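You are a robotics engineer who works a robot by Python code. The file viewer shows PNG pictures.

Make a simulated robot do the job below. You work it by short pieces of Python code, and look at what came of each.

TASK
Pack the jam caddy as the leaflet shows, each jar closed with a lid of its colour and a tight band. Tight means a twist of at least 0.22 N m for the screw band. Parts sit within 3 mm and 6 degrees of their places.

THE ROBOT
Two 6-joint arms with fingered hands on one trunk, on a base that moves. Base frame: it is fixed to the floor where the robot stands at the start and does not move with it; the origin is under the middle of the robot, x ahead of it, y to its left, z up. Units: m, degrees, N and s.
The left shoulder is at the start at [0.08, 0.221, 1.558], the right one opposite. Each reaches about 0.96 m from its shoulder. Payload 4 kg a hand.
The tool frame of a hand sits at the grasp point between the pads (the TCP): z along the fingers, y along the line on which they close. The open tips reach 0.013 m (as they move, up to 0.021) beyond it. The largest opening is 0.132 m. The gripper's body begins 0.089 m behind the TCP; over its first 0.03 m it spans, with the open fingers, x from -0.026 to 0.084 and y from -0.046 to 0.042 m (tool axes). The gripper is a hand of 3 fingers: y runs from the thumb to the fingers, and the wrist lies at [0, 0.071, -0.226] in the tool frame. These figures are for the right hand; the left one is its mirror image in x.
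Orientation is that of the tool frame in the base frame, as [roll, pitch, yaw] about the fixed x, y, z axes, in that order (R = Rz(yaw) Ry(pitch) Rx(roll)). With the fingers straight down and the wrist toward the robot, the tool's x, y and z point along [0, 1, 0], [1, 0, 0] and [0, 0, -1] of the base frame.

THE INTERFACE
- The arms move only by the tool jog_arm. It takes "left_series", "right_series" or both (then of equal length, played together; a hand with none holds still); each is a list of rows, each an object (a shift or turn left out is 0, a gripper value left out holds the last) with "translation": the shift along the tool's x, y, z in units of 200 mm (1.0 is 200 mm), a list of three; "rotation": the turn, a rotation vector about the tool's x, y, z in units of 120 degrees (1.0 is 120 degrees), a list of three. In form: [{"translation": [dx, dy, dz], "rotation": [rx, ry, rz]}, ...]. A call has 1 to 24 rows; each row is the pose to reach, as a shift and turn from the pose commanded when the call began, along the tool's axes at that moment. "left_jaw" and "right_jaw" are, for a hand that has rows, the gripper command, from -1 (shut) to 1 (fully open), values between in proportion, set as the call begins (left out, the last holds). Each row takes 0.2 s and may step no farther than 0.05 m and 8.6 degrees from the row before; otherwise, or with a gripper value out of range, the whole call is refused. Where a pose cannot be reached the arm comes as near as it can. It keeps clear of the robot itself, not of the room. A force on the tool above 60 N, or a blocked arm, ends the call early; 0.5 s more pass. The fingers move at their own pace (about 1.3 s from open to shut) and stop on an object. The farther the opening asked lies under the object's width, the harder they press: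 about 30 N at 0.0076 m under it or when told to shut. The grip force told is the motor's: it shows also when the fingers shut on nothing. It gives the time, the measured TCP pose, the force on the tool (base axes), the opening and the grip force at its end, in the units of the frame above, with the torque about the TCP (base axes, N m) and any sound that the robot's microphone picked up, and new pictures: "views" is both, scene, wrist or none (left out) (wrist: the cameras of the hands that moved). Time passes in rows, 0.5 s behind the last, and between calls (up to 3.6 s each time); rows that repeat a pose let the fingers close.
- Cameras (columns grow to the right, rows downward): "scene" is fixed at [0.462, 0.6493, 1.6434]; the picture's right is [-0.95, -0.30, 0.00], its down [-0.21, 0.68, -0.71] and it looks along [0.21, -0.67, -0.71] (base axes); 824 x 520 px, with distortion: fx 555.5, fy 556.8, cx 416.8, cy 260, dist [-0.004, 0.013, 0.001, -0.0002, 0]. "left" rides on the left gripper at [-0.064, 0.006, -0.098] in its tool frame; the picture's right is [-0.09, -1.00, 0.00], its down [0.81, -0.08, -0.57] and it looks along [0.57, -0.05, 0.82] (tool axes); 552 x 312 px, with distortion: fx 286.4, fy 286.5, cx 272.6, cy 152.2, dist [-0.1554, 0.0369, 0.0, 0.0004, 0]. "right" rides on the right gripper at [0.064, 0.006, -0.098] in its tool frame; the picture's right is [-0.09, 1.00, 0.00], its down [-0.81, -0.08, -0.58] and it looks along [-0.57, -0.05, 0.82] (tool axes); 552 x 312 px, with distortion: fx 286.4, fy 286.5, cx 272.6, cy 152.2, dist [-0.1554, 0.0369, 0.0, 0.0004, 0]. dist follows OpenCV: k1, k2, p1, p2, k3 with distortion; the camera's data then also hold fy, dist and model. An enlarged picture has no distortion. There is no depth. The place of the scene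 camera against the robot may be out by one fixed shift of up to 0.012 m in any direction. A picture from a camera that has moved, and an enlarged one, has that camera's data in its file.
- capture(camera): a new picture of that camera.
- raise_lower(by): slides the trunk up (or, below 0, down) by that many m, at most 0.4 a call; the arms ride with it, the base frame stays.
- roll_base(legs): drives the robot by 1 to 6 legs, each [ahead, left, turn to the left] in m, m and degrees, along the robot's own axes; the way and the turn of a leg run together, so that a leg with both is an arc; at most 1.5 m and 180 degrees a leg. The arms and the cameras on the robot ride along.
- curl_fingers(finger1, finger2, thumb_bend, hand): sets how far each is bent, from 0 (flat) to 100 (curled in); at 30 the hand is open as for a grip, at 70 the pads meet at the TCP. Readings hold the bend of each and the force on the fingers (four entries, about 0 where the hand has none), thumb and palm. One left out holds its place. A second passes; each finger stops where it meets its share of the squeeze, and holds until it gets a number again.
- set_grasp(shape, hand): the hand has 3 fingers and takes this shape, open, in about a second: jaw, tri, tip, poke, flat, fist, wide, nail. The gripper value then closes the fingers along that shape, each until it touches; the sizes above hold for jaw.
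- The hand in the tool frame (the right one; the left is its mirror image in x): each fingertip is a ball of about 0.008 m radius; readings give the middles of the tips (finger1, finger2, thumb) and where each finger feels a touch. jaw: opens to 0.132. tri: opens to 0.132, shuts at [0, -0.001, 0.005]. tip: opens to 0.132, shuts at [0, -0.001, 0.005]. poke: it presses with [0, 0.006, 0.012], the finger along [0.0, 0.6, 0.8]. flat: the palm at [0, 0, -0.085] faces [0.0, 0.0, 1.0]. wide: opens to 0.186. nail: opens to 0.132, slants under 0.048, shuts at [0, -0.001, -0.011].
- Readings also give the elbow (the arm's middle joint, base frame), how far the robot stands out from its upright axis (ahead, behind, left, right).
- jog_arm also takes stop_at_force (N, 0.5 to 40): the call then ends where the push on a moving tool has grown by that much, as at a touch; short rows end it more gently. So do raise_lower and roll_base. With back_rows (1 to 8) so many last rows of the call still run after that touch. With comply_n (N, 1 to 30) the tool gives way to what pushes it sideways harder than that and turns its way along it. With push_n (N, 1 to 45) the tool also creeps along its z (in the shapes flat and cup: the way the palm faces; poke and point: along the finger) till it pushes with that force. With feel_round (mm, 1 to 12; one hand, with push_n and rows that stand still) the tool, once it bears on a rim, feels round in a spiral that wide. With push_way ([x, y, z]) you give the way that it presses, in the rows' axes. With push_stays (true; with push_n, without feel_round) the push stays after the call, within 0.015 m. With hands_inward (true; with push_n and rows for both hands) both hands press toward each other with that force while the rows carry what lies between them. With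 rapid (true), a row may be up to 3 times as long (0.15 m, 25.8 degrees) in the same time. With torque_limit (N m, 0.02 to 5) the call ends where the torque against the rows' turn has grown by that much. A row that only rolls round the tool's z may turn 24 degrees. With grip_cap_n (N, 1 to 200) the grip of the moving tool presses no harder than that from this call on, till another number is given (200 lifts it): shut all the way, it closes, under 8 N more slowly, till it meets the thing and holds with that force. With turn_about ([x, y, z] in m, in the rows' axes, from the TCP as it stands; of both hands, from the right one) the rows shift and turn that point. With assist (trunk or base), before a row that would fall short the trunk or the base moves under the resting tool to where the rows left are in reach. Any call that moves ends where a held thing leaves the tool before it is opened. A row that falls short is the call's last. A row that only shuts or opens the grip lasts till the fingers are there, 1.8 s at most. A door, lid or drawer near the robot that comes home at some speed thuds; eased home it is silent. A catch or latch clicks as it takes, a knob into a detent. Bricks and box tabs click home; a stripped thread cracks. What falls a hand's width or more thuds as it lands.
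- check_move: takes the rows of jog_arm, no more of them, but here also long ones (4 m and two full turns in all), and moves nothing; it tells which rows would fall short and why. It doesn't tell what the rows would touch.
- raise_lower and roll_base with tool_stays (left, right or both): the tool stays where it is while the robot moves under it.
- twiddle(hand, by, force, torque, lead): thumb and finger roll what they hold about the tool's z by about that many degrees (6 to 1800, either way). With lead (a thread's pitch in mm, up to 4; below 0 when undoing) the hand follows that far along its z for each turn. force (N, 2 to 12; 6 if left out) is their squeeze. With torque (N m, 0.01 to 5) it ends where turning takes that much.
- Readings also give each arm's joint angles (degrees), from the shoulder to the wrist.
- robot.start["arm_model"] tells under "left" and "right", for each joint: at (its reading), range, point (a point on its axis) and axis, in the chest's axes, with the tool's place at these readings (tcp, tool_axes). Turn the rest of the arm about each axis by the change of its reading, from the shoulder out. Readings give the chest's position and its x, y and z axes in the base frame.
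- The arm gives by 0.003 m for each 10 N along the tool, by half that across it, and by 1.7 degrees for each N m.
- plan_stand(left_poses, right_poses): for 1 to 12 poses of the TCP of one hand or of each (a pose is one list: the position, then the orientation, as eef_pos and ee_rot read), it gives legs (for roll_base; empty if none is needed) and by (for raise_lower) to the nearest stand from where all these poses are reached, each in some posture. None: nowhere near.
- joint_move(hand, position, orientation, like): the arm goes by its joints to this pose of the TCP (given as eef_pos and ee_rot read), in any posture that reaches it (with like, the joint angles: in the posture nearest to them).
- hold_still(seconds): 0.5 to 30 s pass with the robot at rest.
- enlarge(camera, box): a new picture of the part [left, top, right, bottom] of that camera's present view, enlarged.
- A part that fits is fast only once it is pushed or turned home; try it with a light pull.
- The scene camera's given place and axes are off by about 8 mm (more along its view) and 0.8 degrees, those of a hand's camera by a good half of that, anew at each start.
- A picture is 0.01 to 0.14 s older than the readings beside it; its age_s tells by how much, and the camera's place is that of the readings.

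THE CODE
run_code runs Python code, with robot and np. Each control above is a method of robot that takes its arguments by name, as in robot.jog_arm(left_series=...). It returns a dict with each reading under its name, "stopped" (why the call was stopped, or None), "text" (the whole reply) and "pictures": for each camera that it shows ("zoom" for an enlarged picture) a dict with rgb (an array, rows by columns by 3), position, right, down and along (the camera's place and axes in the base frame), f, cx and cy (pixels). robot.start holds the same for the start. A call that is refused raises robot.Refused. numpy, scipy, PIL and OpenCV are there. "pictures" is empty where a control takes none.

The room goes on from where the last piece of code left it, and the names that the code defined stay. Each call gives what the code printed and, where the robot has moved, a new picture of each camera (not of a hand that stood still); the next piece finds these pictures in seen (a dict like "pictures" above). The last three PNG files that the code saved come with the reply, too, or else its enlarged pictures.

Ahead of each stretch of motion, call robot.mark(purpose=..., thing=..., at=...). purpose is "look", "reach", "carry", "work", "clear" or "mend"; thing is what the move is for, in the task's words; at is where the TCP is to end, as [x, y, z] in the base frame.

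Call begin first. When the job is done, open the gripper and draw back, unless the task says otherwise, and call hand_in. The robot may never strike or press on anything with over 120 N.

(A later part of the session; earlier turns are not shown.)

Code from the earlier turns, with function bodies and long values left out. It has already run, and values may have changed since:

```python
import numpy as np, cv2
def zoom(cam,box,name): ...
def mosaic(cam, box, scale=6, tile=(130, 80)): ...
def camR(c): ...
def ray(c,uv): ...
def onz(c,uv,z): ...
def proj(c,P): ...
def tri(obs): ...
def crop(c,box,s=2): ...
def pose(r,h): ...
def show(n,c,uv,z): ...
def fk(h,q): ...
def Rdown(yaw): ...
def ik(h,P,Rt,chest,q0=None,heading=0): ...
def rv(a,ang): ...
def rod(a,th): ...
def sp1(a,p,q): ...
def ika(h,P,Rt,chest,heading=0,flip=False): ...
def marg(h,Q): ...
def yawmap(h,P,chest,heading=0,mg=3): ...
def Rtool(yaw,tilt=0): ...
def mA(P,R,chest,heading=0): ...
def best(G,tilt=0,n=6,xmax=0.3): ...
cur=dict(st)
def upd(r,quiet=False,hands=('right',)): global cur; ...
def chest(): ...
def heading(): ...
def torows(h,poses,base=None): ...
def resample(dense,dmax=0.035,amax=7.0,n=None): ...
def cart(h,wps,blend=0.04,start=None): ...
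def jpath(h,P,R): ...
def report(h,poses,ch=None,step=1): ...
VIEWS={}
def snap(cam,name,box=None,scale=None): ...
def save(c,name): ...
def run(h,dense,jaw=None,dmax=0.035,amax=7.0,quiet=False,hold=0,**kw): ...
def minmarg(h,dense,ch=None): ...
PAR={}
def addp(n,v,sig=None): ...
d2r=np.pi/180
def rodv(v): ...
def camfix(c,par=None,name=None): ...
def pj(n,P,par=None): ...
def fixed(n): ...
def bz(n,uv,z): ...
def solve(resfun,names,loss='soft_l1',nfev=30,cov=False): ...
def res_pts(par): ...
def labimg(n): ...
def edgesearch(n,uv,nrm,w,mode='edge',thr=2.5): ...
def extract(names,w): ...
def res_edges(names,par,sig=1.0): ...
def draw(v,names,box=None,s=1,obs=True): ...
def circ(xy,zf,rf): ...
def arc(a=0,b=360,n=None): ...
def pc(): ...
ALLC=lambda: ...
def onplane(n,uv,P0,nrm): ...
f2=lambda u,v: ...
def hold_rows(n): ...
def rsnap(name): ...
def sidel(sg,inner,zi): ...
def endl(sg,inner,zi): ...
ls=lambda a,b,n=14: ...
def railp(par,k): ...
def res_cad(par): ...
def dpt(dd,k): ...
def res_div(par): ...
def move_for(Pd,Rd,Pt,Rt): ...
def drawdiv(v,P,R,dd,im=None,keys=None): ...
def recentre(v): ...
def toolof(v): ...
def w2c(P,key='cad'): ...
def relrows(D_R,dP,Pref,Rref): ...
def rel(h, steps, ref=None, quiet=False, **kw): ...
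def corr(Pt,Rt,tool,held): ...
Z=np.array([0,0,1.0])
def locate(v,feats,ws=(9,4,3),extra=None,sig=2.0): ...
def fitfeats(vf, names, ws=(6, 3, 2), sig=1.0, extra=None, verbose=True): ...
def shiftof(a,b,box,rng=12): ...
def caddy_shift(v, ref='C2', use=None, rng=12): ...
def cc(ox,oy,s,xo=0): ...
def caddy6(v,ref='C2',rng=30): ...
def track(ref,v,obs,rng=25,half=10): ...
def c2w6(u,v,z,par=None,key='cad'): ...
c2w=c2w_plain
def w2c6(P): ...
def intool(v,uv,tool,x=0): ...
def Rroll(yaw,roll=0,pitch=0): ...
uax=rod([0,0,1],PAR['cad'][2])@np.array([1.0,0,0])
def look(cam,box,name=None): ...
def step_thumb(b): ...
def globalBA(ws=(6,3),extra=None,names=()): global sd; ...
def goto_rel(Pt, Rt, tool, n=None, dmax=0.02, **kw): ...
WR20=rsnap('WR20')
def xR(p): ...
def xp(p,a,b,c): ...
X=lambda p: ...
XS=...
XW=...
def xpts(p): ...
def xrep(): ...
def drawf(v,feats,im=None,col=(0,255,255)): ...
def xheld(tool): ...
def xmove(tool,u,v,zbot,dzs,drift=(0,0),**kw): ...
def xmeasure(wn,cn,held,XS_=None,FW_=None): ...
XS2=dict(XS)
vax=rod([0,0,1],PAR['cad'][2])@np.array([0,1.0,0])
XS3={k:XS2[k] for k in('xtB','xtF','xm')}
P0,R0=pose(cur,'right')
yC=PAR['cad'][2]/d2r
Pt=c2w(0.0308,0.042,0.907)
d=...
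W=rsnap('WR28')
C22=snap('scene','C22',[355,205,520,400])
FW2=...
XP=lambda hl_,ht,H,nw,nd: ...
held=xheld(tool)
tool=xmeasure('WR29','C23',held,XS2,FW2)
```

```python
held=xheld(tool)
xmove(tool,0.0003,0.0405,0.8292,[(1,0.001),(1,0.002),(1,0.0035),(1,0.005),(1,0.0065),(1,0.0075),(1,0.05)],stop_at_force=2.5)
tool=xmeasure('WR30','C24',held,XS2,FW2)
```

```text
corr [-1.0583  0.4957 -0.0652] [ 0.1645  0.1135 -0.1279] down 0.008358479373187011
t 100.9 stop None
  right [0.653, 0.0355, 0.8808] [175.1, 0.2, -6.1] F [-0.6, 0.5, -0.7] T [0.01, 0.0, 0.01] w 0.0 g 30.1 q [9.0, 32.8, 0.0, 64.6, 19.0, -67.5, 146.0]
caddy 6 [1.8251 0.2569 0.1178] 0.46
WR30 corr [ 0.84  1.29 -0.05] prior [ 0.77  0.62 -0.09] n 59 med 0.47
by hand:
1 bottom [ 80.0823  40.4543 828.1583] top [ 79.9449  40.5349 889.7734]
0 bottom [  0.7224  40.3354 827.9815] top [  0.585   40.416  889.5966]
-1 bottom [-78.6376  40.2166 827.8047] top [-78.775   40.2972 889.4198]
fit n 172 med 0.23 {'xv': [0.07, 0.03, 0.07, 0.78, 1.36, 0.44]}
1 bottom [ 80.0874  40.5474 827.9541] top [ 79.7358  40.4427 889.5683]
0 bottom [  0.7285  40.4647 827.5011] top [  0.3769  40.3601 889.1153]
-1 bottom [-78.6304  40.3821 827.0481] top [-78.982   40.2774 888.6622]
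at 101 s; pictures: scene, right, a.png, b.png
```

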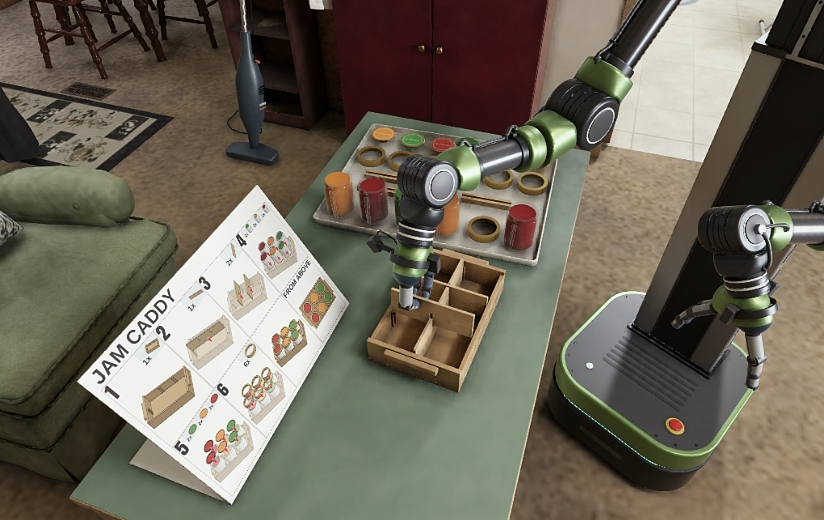

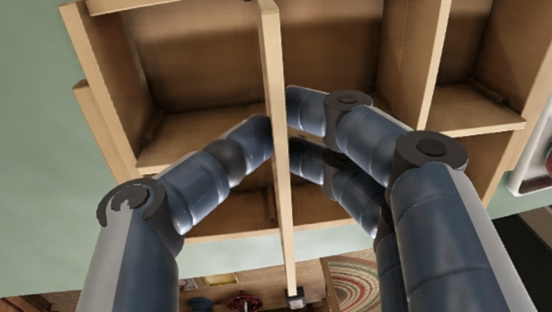

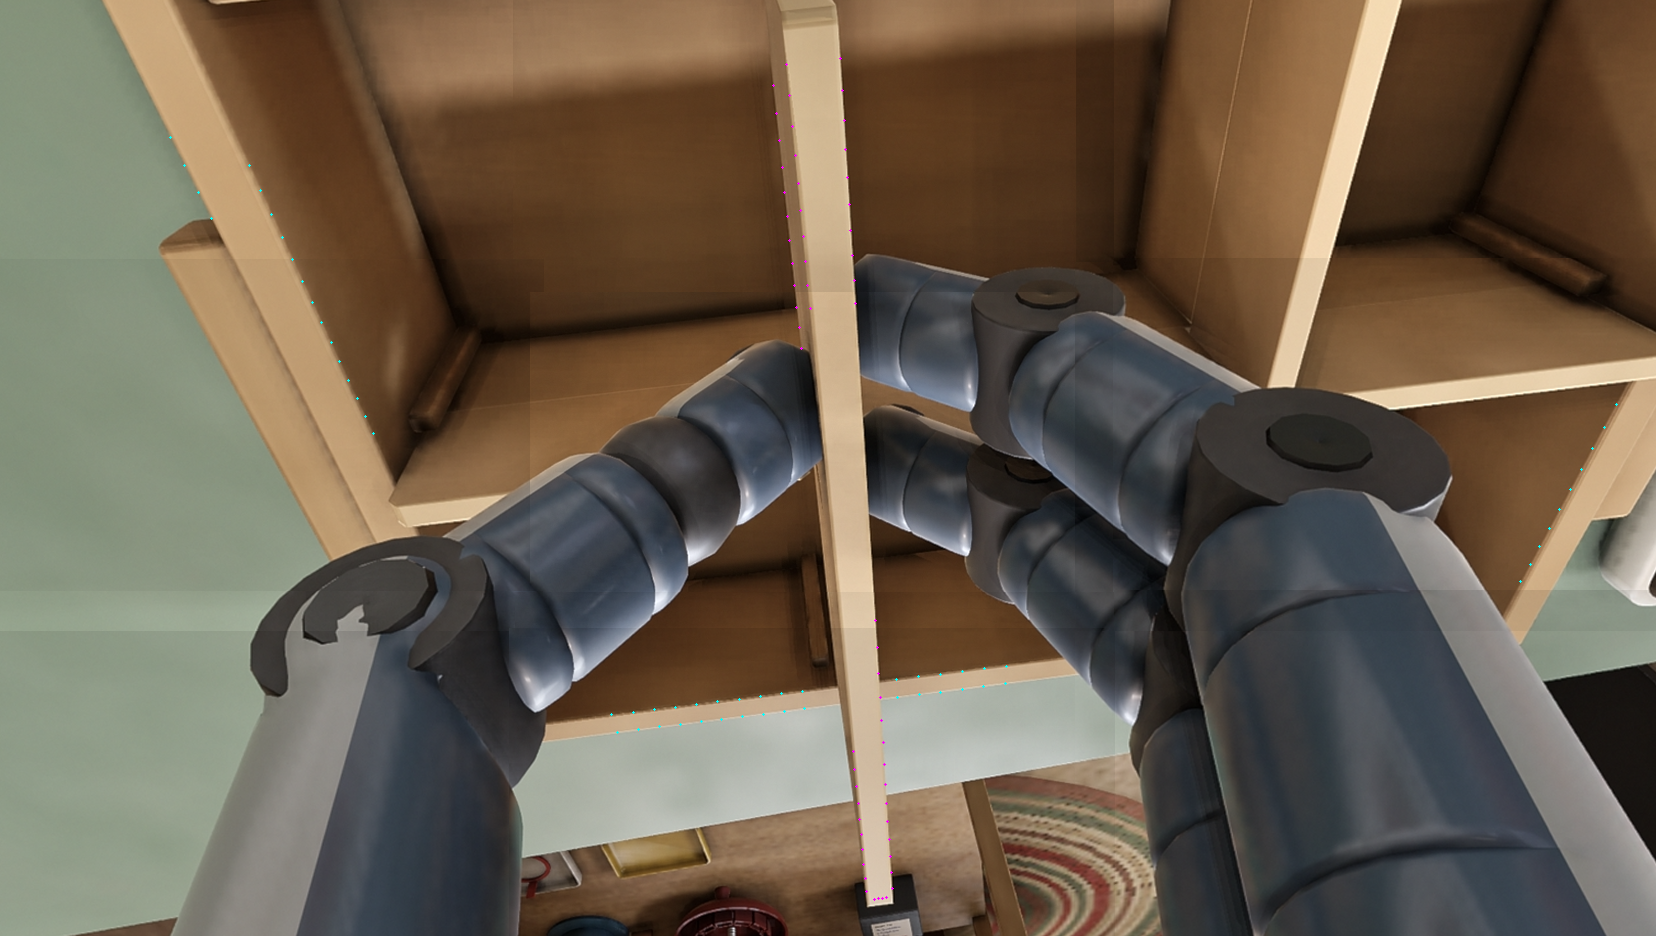

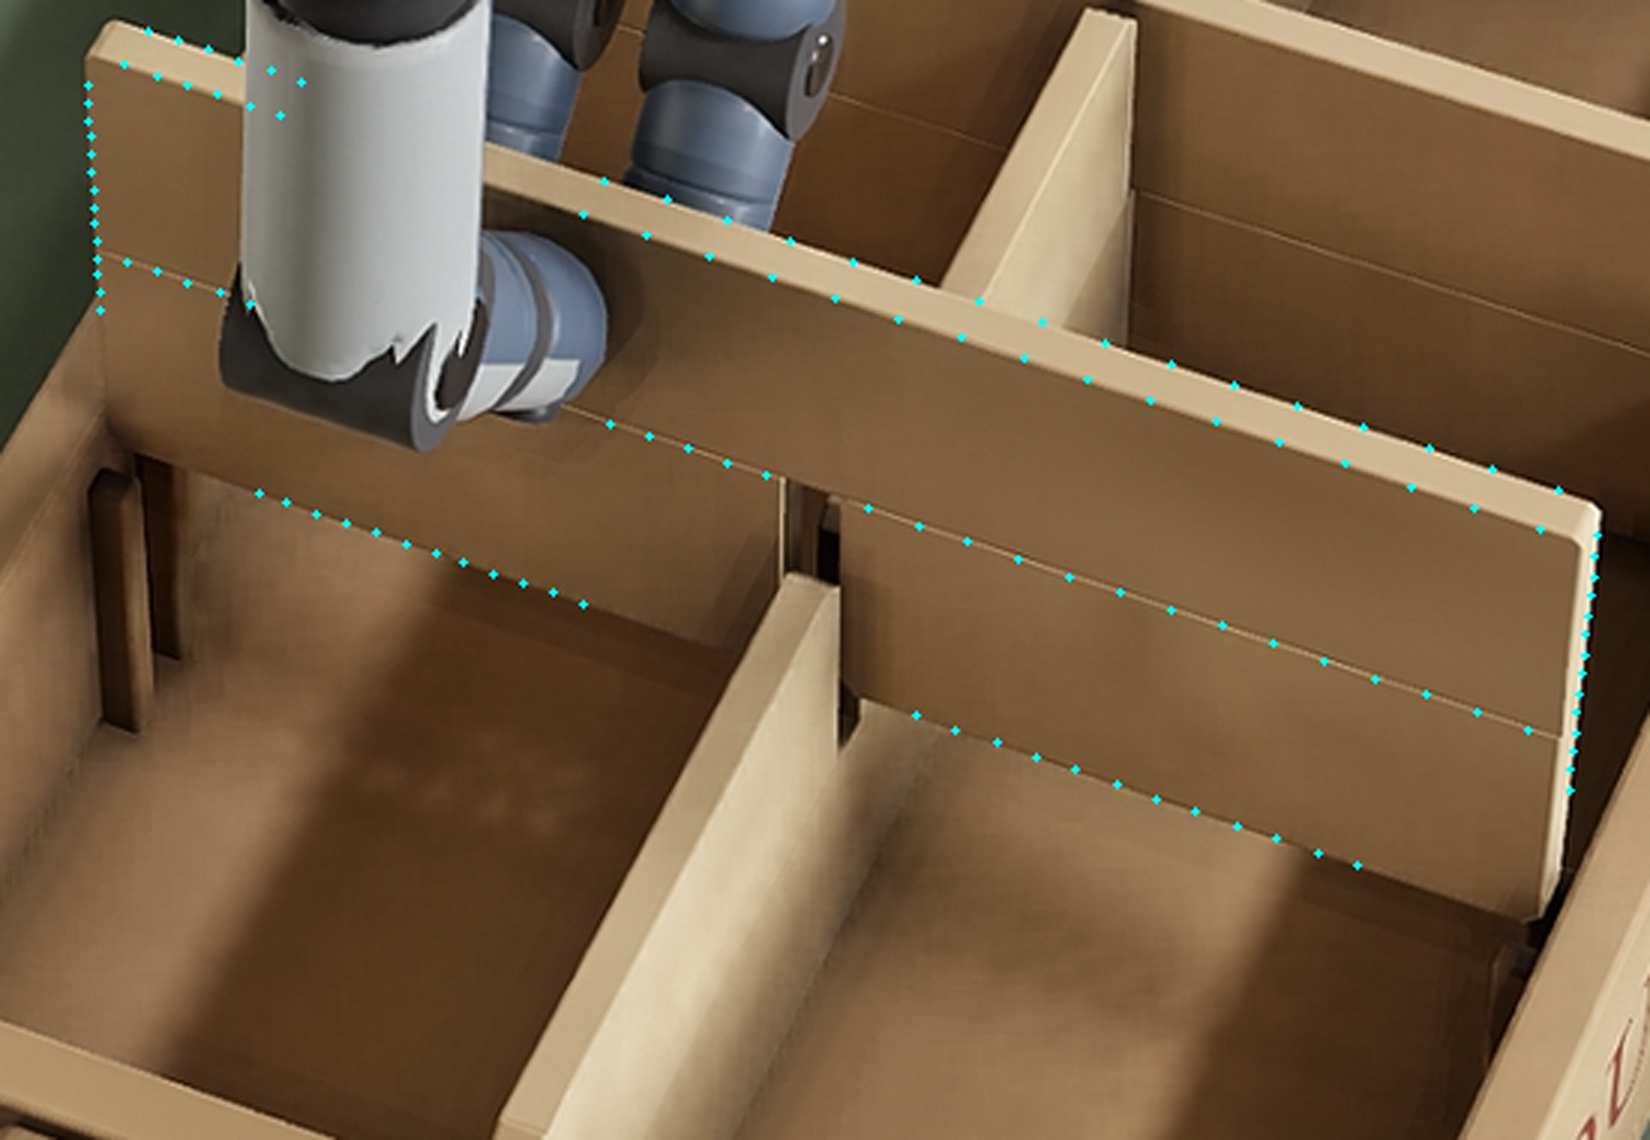

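```python
held=xheld(tool)
dv=0.0003*vax-0.0003*uax
print(uax,vax)
steps=[(dv,np.eye(3))]+[(dv-Z*0.001*k,np.eye(3)) for k in range(1,9)]
r=rel('right',steps,ref=tool,stop_at_force=2.5)
tool=xmeasure('WR31','C25',held,XS3,FW2)
```

```text
[ 0.9937 -0.1125  0.    ] [0.111  0.9938 0.    ]
t 103.3 stop None
  right [0.6517, 0.0365, 0.8733] [175.1, 0.2, -6.1] F [0.3, -0.8, -0.1] T [0.0, 0.01, 0.01] w 0.0 g 29.8 q [8.9, 32.7, 0.0, 63.5, 19.1, -66.3, 145.6]
caddy 6 [1.8235 0.2527 0.1176] 0.46
WR31 corr [-0.01 -0.44  1.21] prior [0.22 0.07 0.86] n 58 med 0.47
by hand:
1 bottom [ 79.19    40.5832 819.8041] top [ 78.7668  40.5585 881.4179]
0 bottom [ -0.1682  40.3927 819.2589] top [ -0.5914  40.3679 880.8728]
-1 bottom [-79.5263  40.2021 818.7138] top [-79.9495  40.1774 880.3276]
fit n 144 med 0.11 {'xv': [0.07, 0.03, 0.08, 0.87, 1.52, 0.44]}
1 bottom [ 79.3829  40.6898 820.4311] top [ 79.0371  40.7149 882.0454]
0 bottom [  0.024   40.628  819.9857] top [ -0.3218  40.6532 881.6   ]
-1 bottom [-79.335   40.5663 819.5403] top [-79.6808  40.5915 881.1546]
at 103 s; pictures: scene, right, a.png, b.png
```

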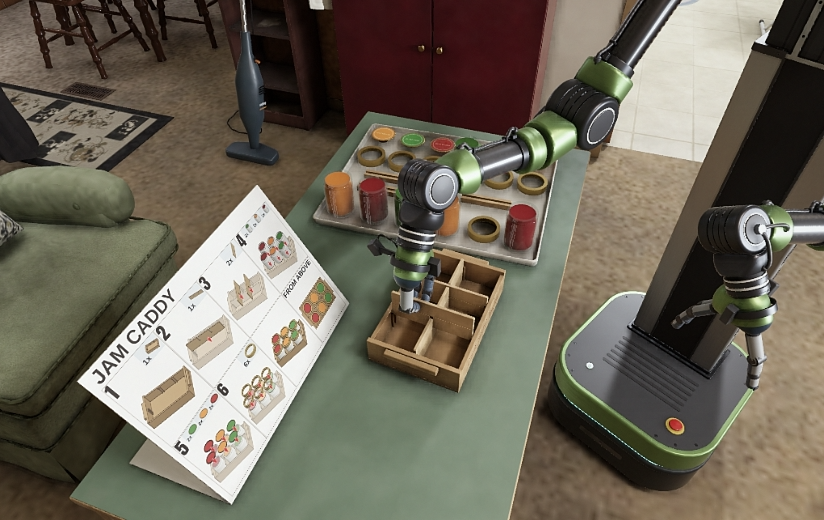

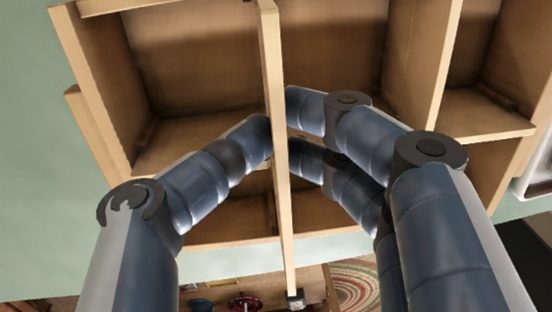

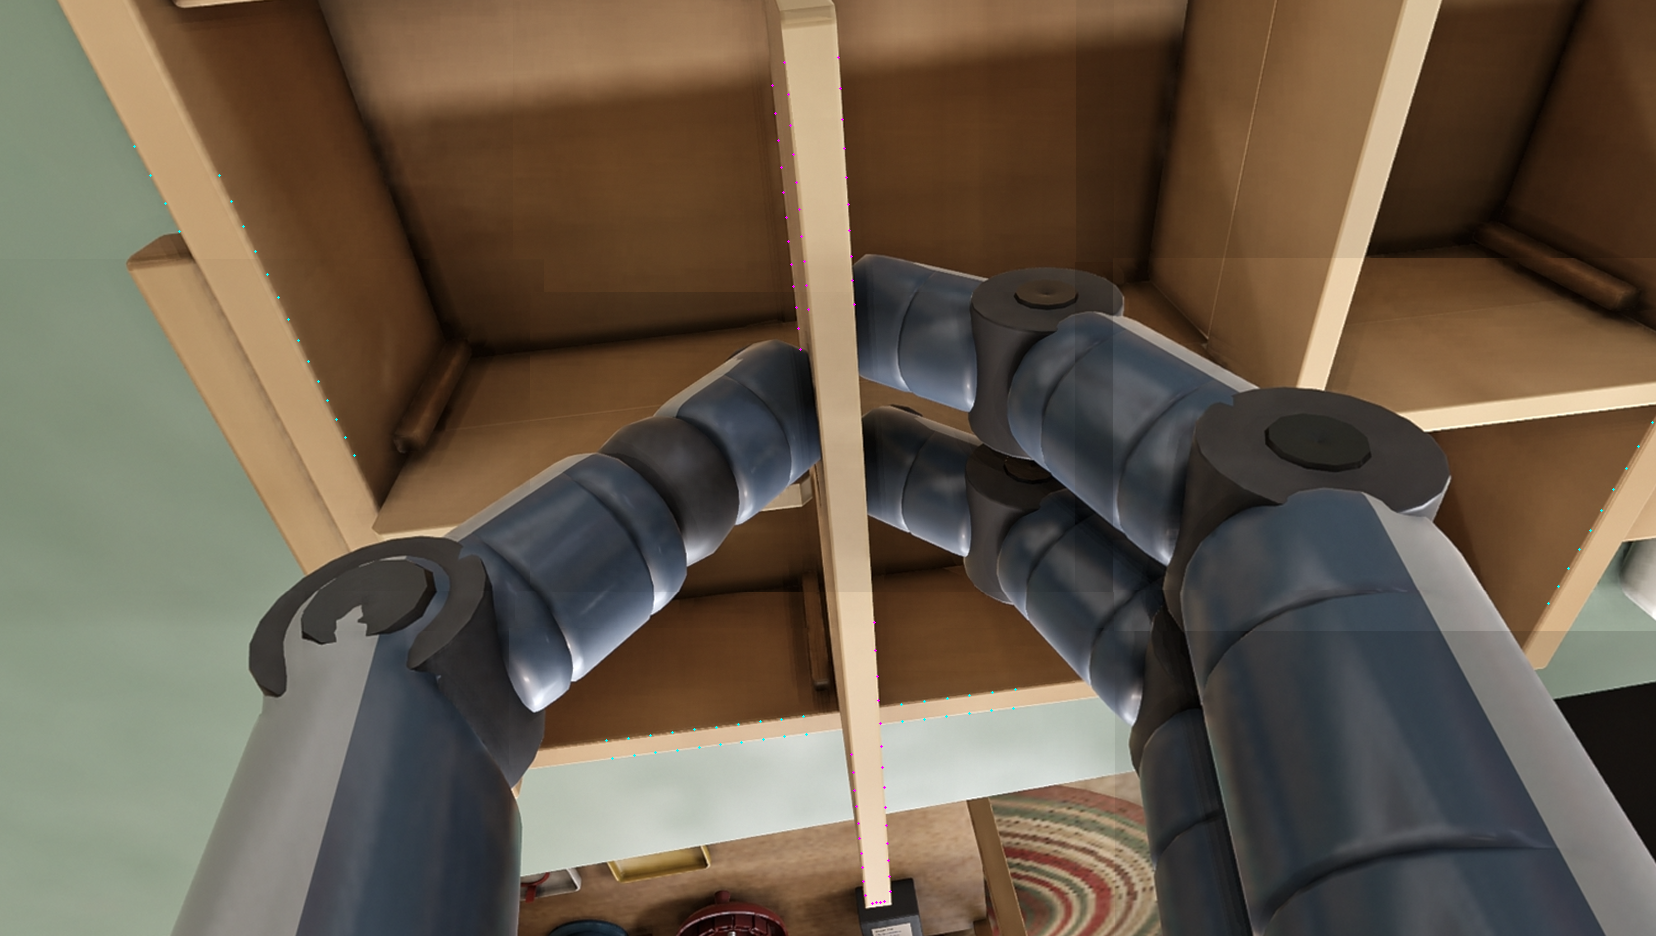

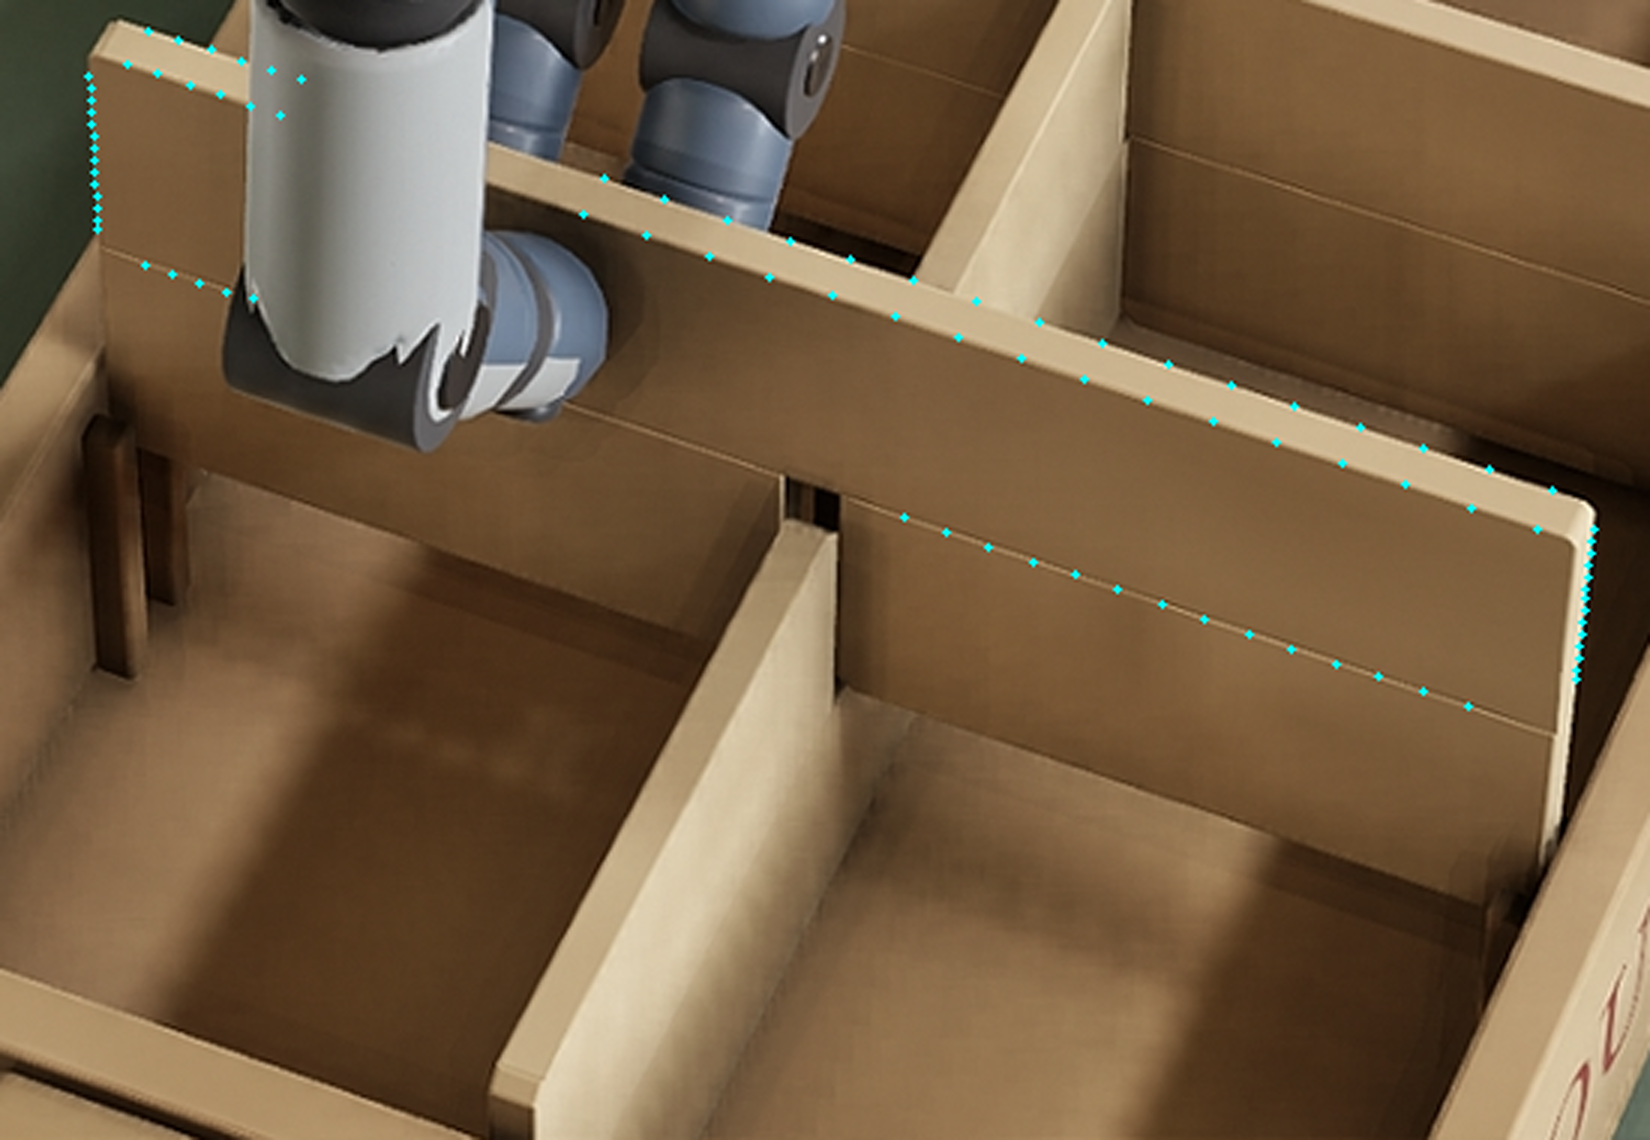

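```python
held=xheld(tool)
dzs=[0.002,0.005,0.009,0.013,0.017,0.021,0.025,0.028,0.030,0.0315,0.0325,0.0335,0.0345,0.0355]
steps=[(-Z*d+0.0002*vax*min(1,d/0.02),np.eye(3)) for d in dzs]
r=rel('right',steps,ref=tool,stop_at_force=4)
C=snap('scene','C26',[355,205,520,400]);caddy_shift('C26',rng=20)
save(C['rgb'],'a.png')
```

```text
t 106.4 stop None
  right [0.6527, 0.0373, 0.8391] [175.1, 0.2, -6.1] F [0.3, -0.2, 2.2] T [-0.01, -0.04, -0.01] w 0.0001 g 29.8 q [8.9, 33.5, 0.0, 56.4, 20.2, -60.4, 143.3]
caddy 6 [1.8222 0.27   0.1217] 0.55
at 106 s; pictures: scene, right, a.png
```

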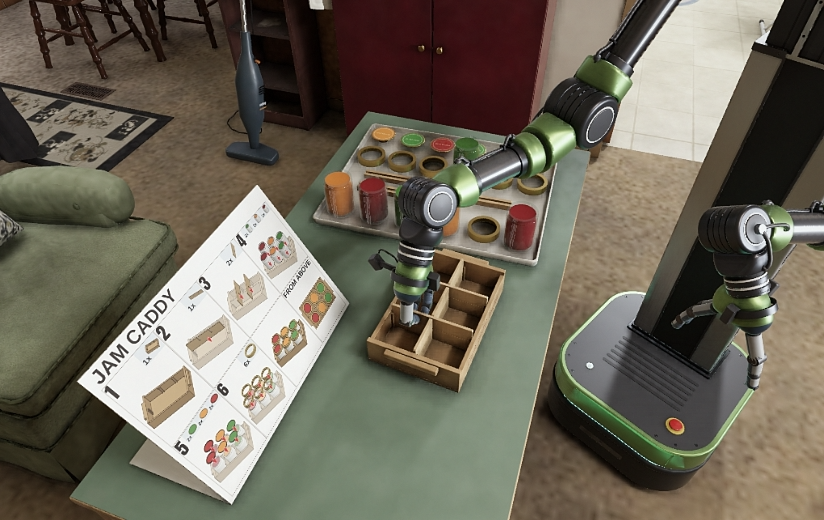

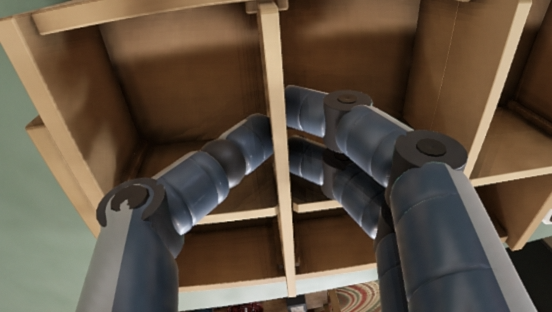

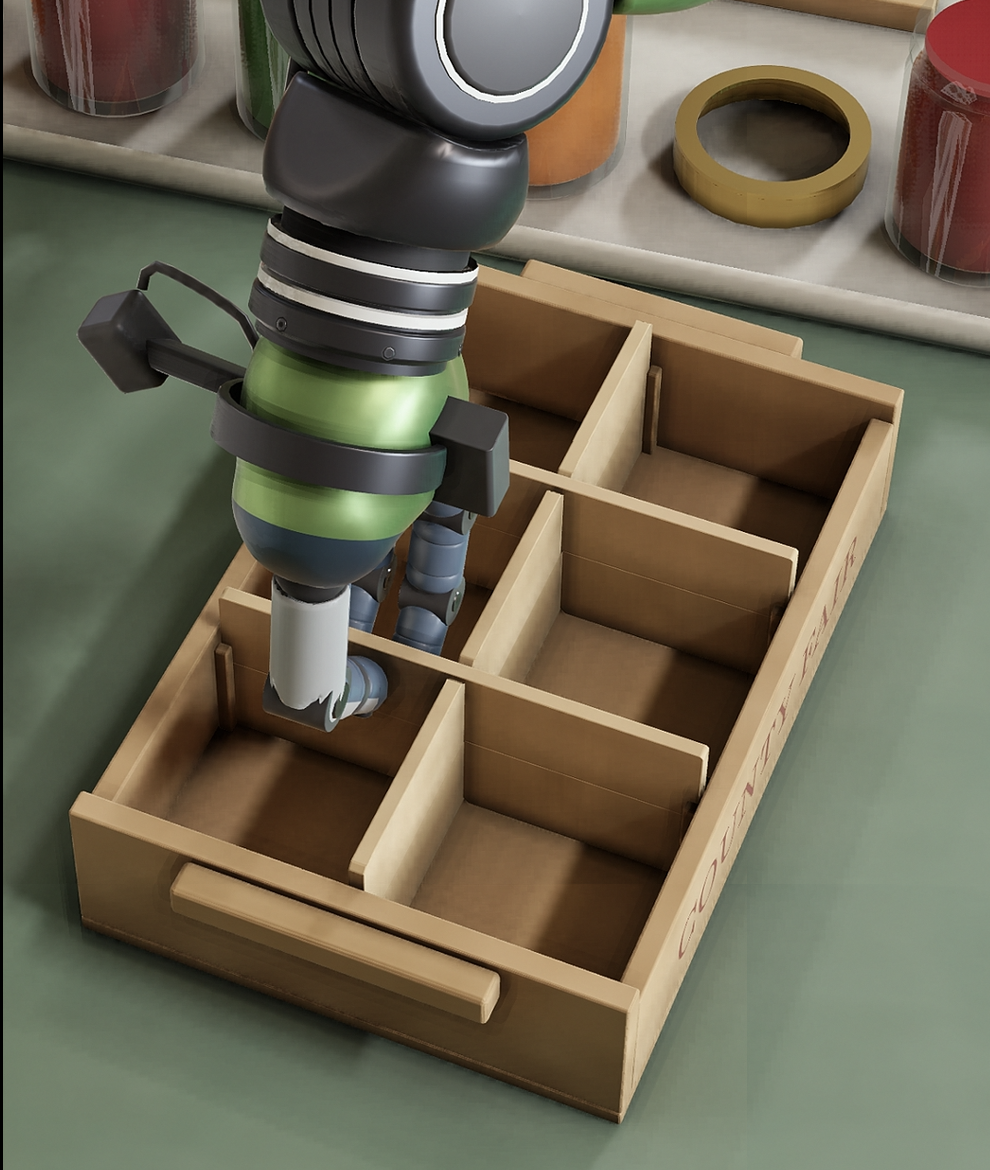

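```python
print(r['text'])
print([k for k in cur])
print(PAR['jar'],{k:PAR[k] for k in PAR if k in('j1','j2','j3','j4','j6','jb')})
T=snap('scene','T5',[300,105,580,275]);save(T['rgb'],'a.png')
CELL={(a,b):c2w(a*0.0412,b*0.0825,0) for a in(1,-1) for b in (1,0,-1)}
print(' '*28+''.join('%-6d'%y for y in range(-180,180,60)))
for k,P in CELL.items():
    for z in (0.868,0.95): print('%-20s %.3f '%(k,z),yawmap('right',np.r_[P[:2],z],chest(),heading()))
for j in ('j1','j2','j3','j4','j6','jb'):
    for z in (0.868,0.95): print('%-20s %.3f '%(j,z),yawmap('right',np.r_[PAR[j][:2],z],chest(),heading()))
```

```text
time_s: 106.4
left_eef_pos: [0.1304, -0.0384, 0.8413]
left_ee_rot: [179.9, -0.1, 46.4]
left_force: [-1.3, 0.3, 0.2]
left_ft_torque: [0.01, -0.01, 0.0]
left_width: 0.1318
left_gripper_force: 0.0
left_shape: jaw
left_bend: [30.0, 30.0, 30.0]
left_finger forces: [0.0, 0.0, 0.0, 0.0, 0.0, 0.0]
left_fingertips: [[-0.0118, 0.0746, 0.005], [0.0117, 0.0743, 0.0053], [-0.0003, -0.0745, 0.0038]]
left_joint angles: [-28.7, -7.9, 0.0, 111.4, -41.2, -108.9, -88.4]
left_elbow: [-0.1082, -0.2722, 1.0263]
right_eef_pos: [0.6527, 0.0373, 0.8391]
right_ee_rot: [175.1, 0.2, -6.1]
right_force: [0.3, -0.2, 2.2]
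right_ft_torque: [-0.01, -0.04, -0.01]
right_width: 0.0001
right_gripper_force: 29.8
right_shape: jaw
right_bend: [70.0, 70.0, 71.0]
right_finger forces: [15.0, 16.0, 0.0, 0.1, 30.0, 0.0]
right_fingertips: [[0.0117, 0.0078, 0.0052], [-0.0121, 0.0083, 0.0049], [-0.0001, -0.0067, 0.003]]
right_touch: [[0.0118, 0.0031, 0.0053], [-0.0115, 0.0034, 0.0045], [-0.0003, -0.002, 0.0036]]
right_joint angles: [8.9, 33.5, 0.0, 56.4, 20.2, -60.4, 143.3]
right_elbow: [0.4402, -0.2863, 1.1113]
right joints allow a turn about the tool's z of: [20.0, -50.0]
trunk travel left (down, up): [-0.654, 0.186]
robot x, y, heading: [0.0609, -0.443, 61.6]
stands out: [0.763, 0.29, 0.318, 0.376]
chest position: [0.0626, -0.4384, 1.4014]
chest axes: [[0.4775, 0.8786, -0.0018], [-0.8786, 0.4775, 0.0003], [0.0011, 0.0015, 1.0]]
['stopped', 'text', 'time_s', 'left_eef_pos', 'left_ee_rot', 'left_force', 'left_ft_torque', 'left_width', 'left_gripper_force', 'left_shape', 'left_bend', 'left_finger forces', 'left_fingertips', 'left_joint angles', 'left_elbow', 'right_eef_pos', 'right_ee_rot', 'right_force', 'right_ft_torque', 'right_width', 'right_gripper_force', 'right_shape', 'right_bend', 'right_finger forces', 'right_fingertips', 'right_joint angles', 'right_elbow', 'trunk travel left (down, up)', 'robot x, y, heading', 'stands out', 'chest position', 'chest axes', 'pictures', 'arm_model', "left joints allow a turn about the tool's z of", "right joints allow a turn about the tool's z of", 'cut short', 'left_mean force', 'right_mean force', 'right_touch', 'stopped in row 10 (right hand)', 'stopped in row 13 (right hand)', 'stopped in row 8 (right hand)', 'stopped in row 6 (right hand)']
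[0.8752 0.0282 0.8804 0.0329 0.0334 0.7894] {'j1': array([ 0.9288, -0.2582]), 'j2': array([ 0.8451, -0.259 ]), 'j3': array([ 0.7612, -0.2597]), 'j4': array([ 0.6771, -0.2605]), 'j6': array([ 0.5095, -0.2622]), 'jb': array([ 0.6808, -0.4763])}
                            -180  -120  -60   0     60    120   
(1, 1)               0.868          ######..######               1.13
(1, 1)               0.950       #########..#########            1.13
(1, 0)               0.868   #############..#############        1.07
(1, 0)               0.950  ....##########..#########........... 1.08
(1, -1)              0.868  ...##########..##########........... 1.04
(1, -1)              0.950  .....########..########............. 1.05
(-1, 1)              0.868       ##########..#########           1.10
(-1, 1)              0.950    #############..############        1.10
(-1, 0)              0.868  ....###########.###########......... 1.05
(-1, 0)              0.950  ......########..#########........... 1.06
(-1, -1)             0.868  .....#########..#########........... 1.03
(-1, -1)             0.950  ......########..########............ 1.04
j1                   0.868       ######.######                   1.13
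j1                   0.950    ########..#########                1.13
j2                   0.868  ###########.##############        ## 1.07
j2                   0.950  .##########..#########.............. 1.08
j3                   0.868  .##########..##########............. 1.04
j3                   0.950  ...########..########............... 1.05
j4                   0.868  ...#########.#########.............. 1.03
j4                   0.950  ....#######..########............... 1.03
j6                   0.868  .....########..########............. 1.03
j6                   0.950  .......######..######............... 1.03
jb                   0.868  #########.#########................. 1.03
jb                   0.950  ..######...######................... 1.03
at 106 s; pictures: a.png
```

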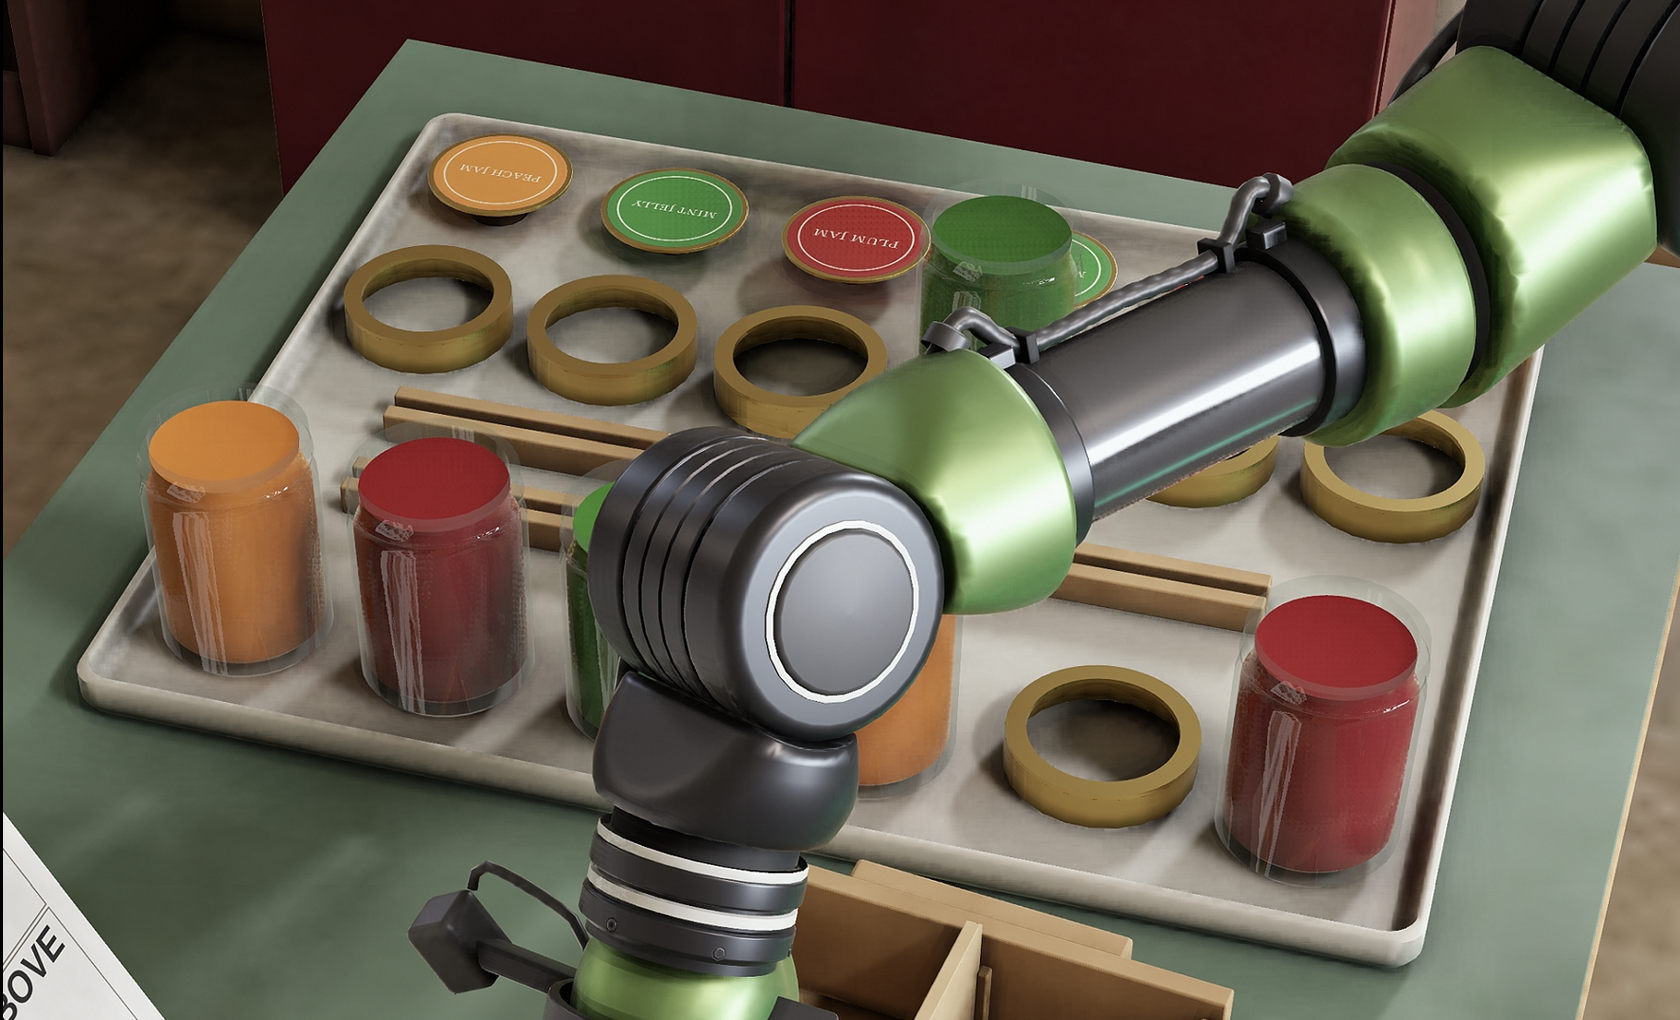

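```python
L=snap('scene','LF2',[240,190,355,400]);im=L['rgb'];print(im.shape)
save(cv2.resize(im,None,fx=1.4,fy=1.4,interpolation=cv2.INTER_CUBIC),'a.png')
L=snap('scene','LF3',[190,340,300,490]);im=L['rgb']
save(cv2.resize(im,None,fx=1.6,fy=1.6,interpolation=cv2.INTER_CUBIC),'b.png')
save(crop(VIEWS['T5'],[1180,540,1480,900],4),'c.png')
```

```text
(1260, 690, 3)
at 106 s; pictures: a.png, b.png, c.png
```

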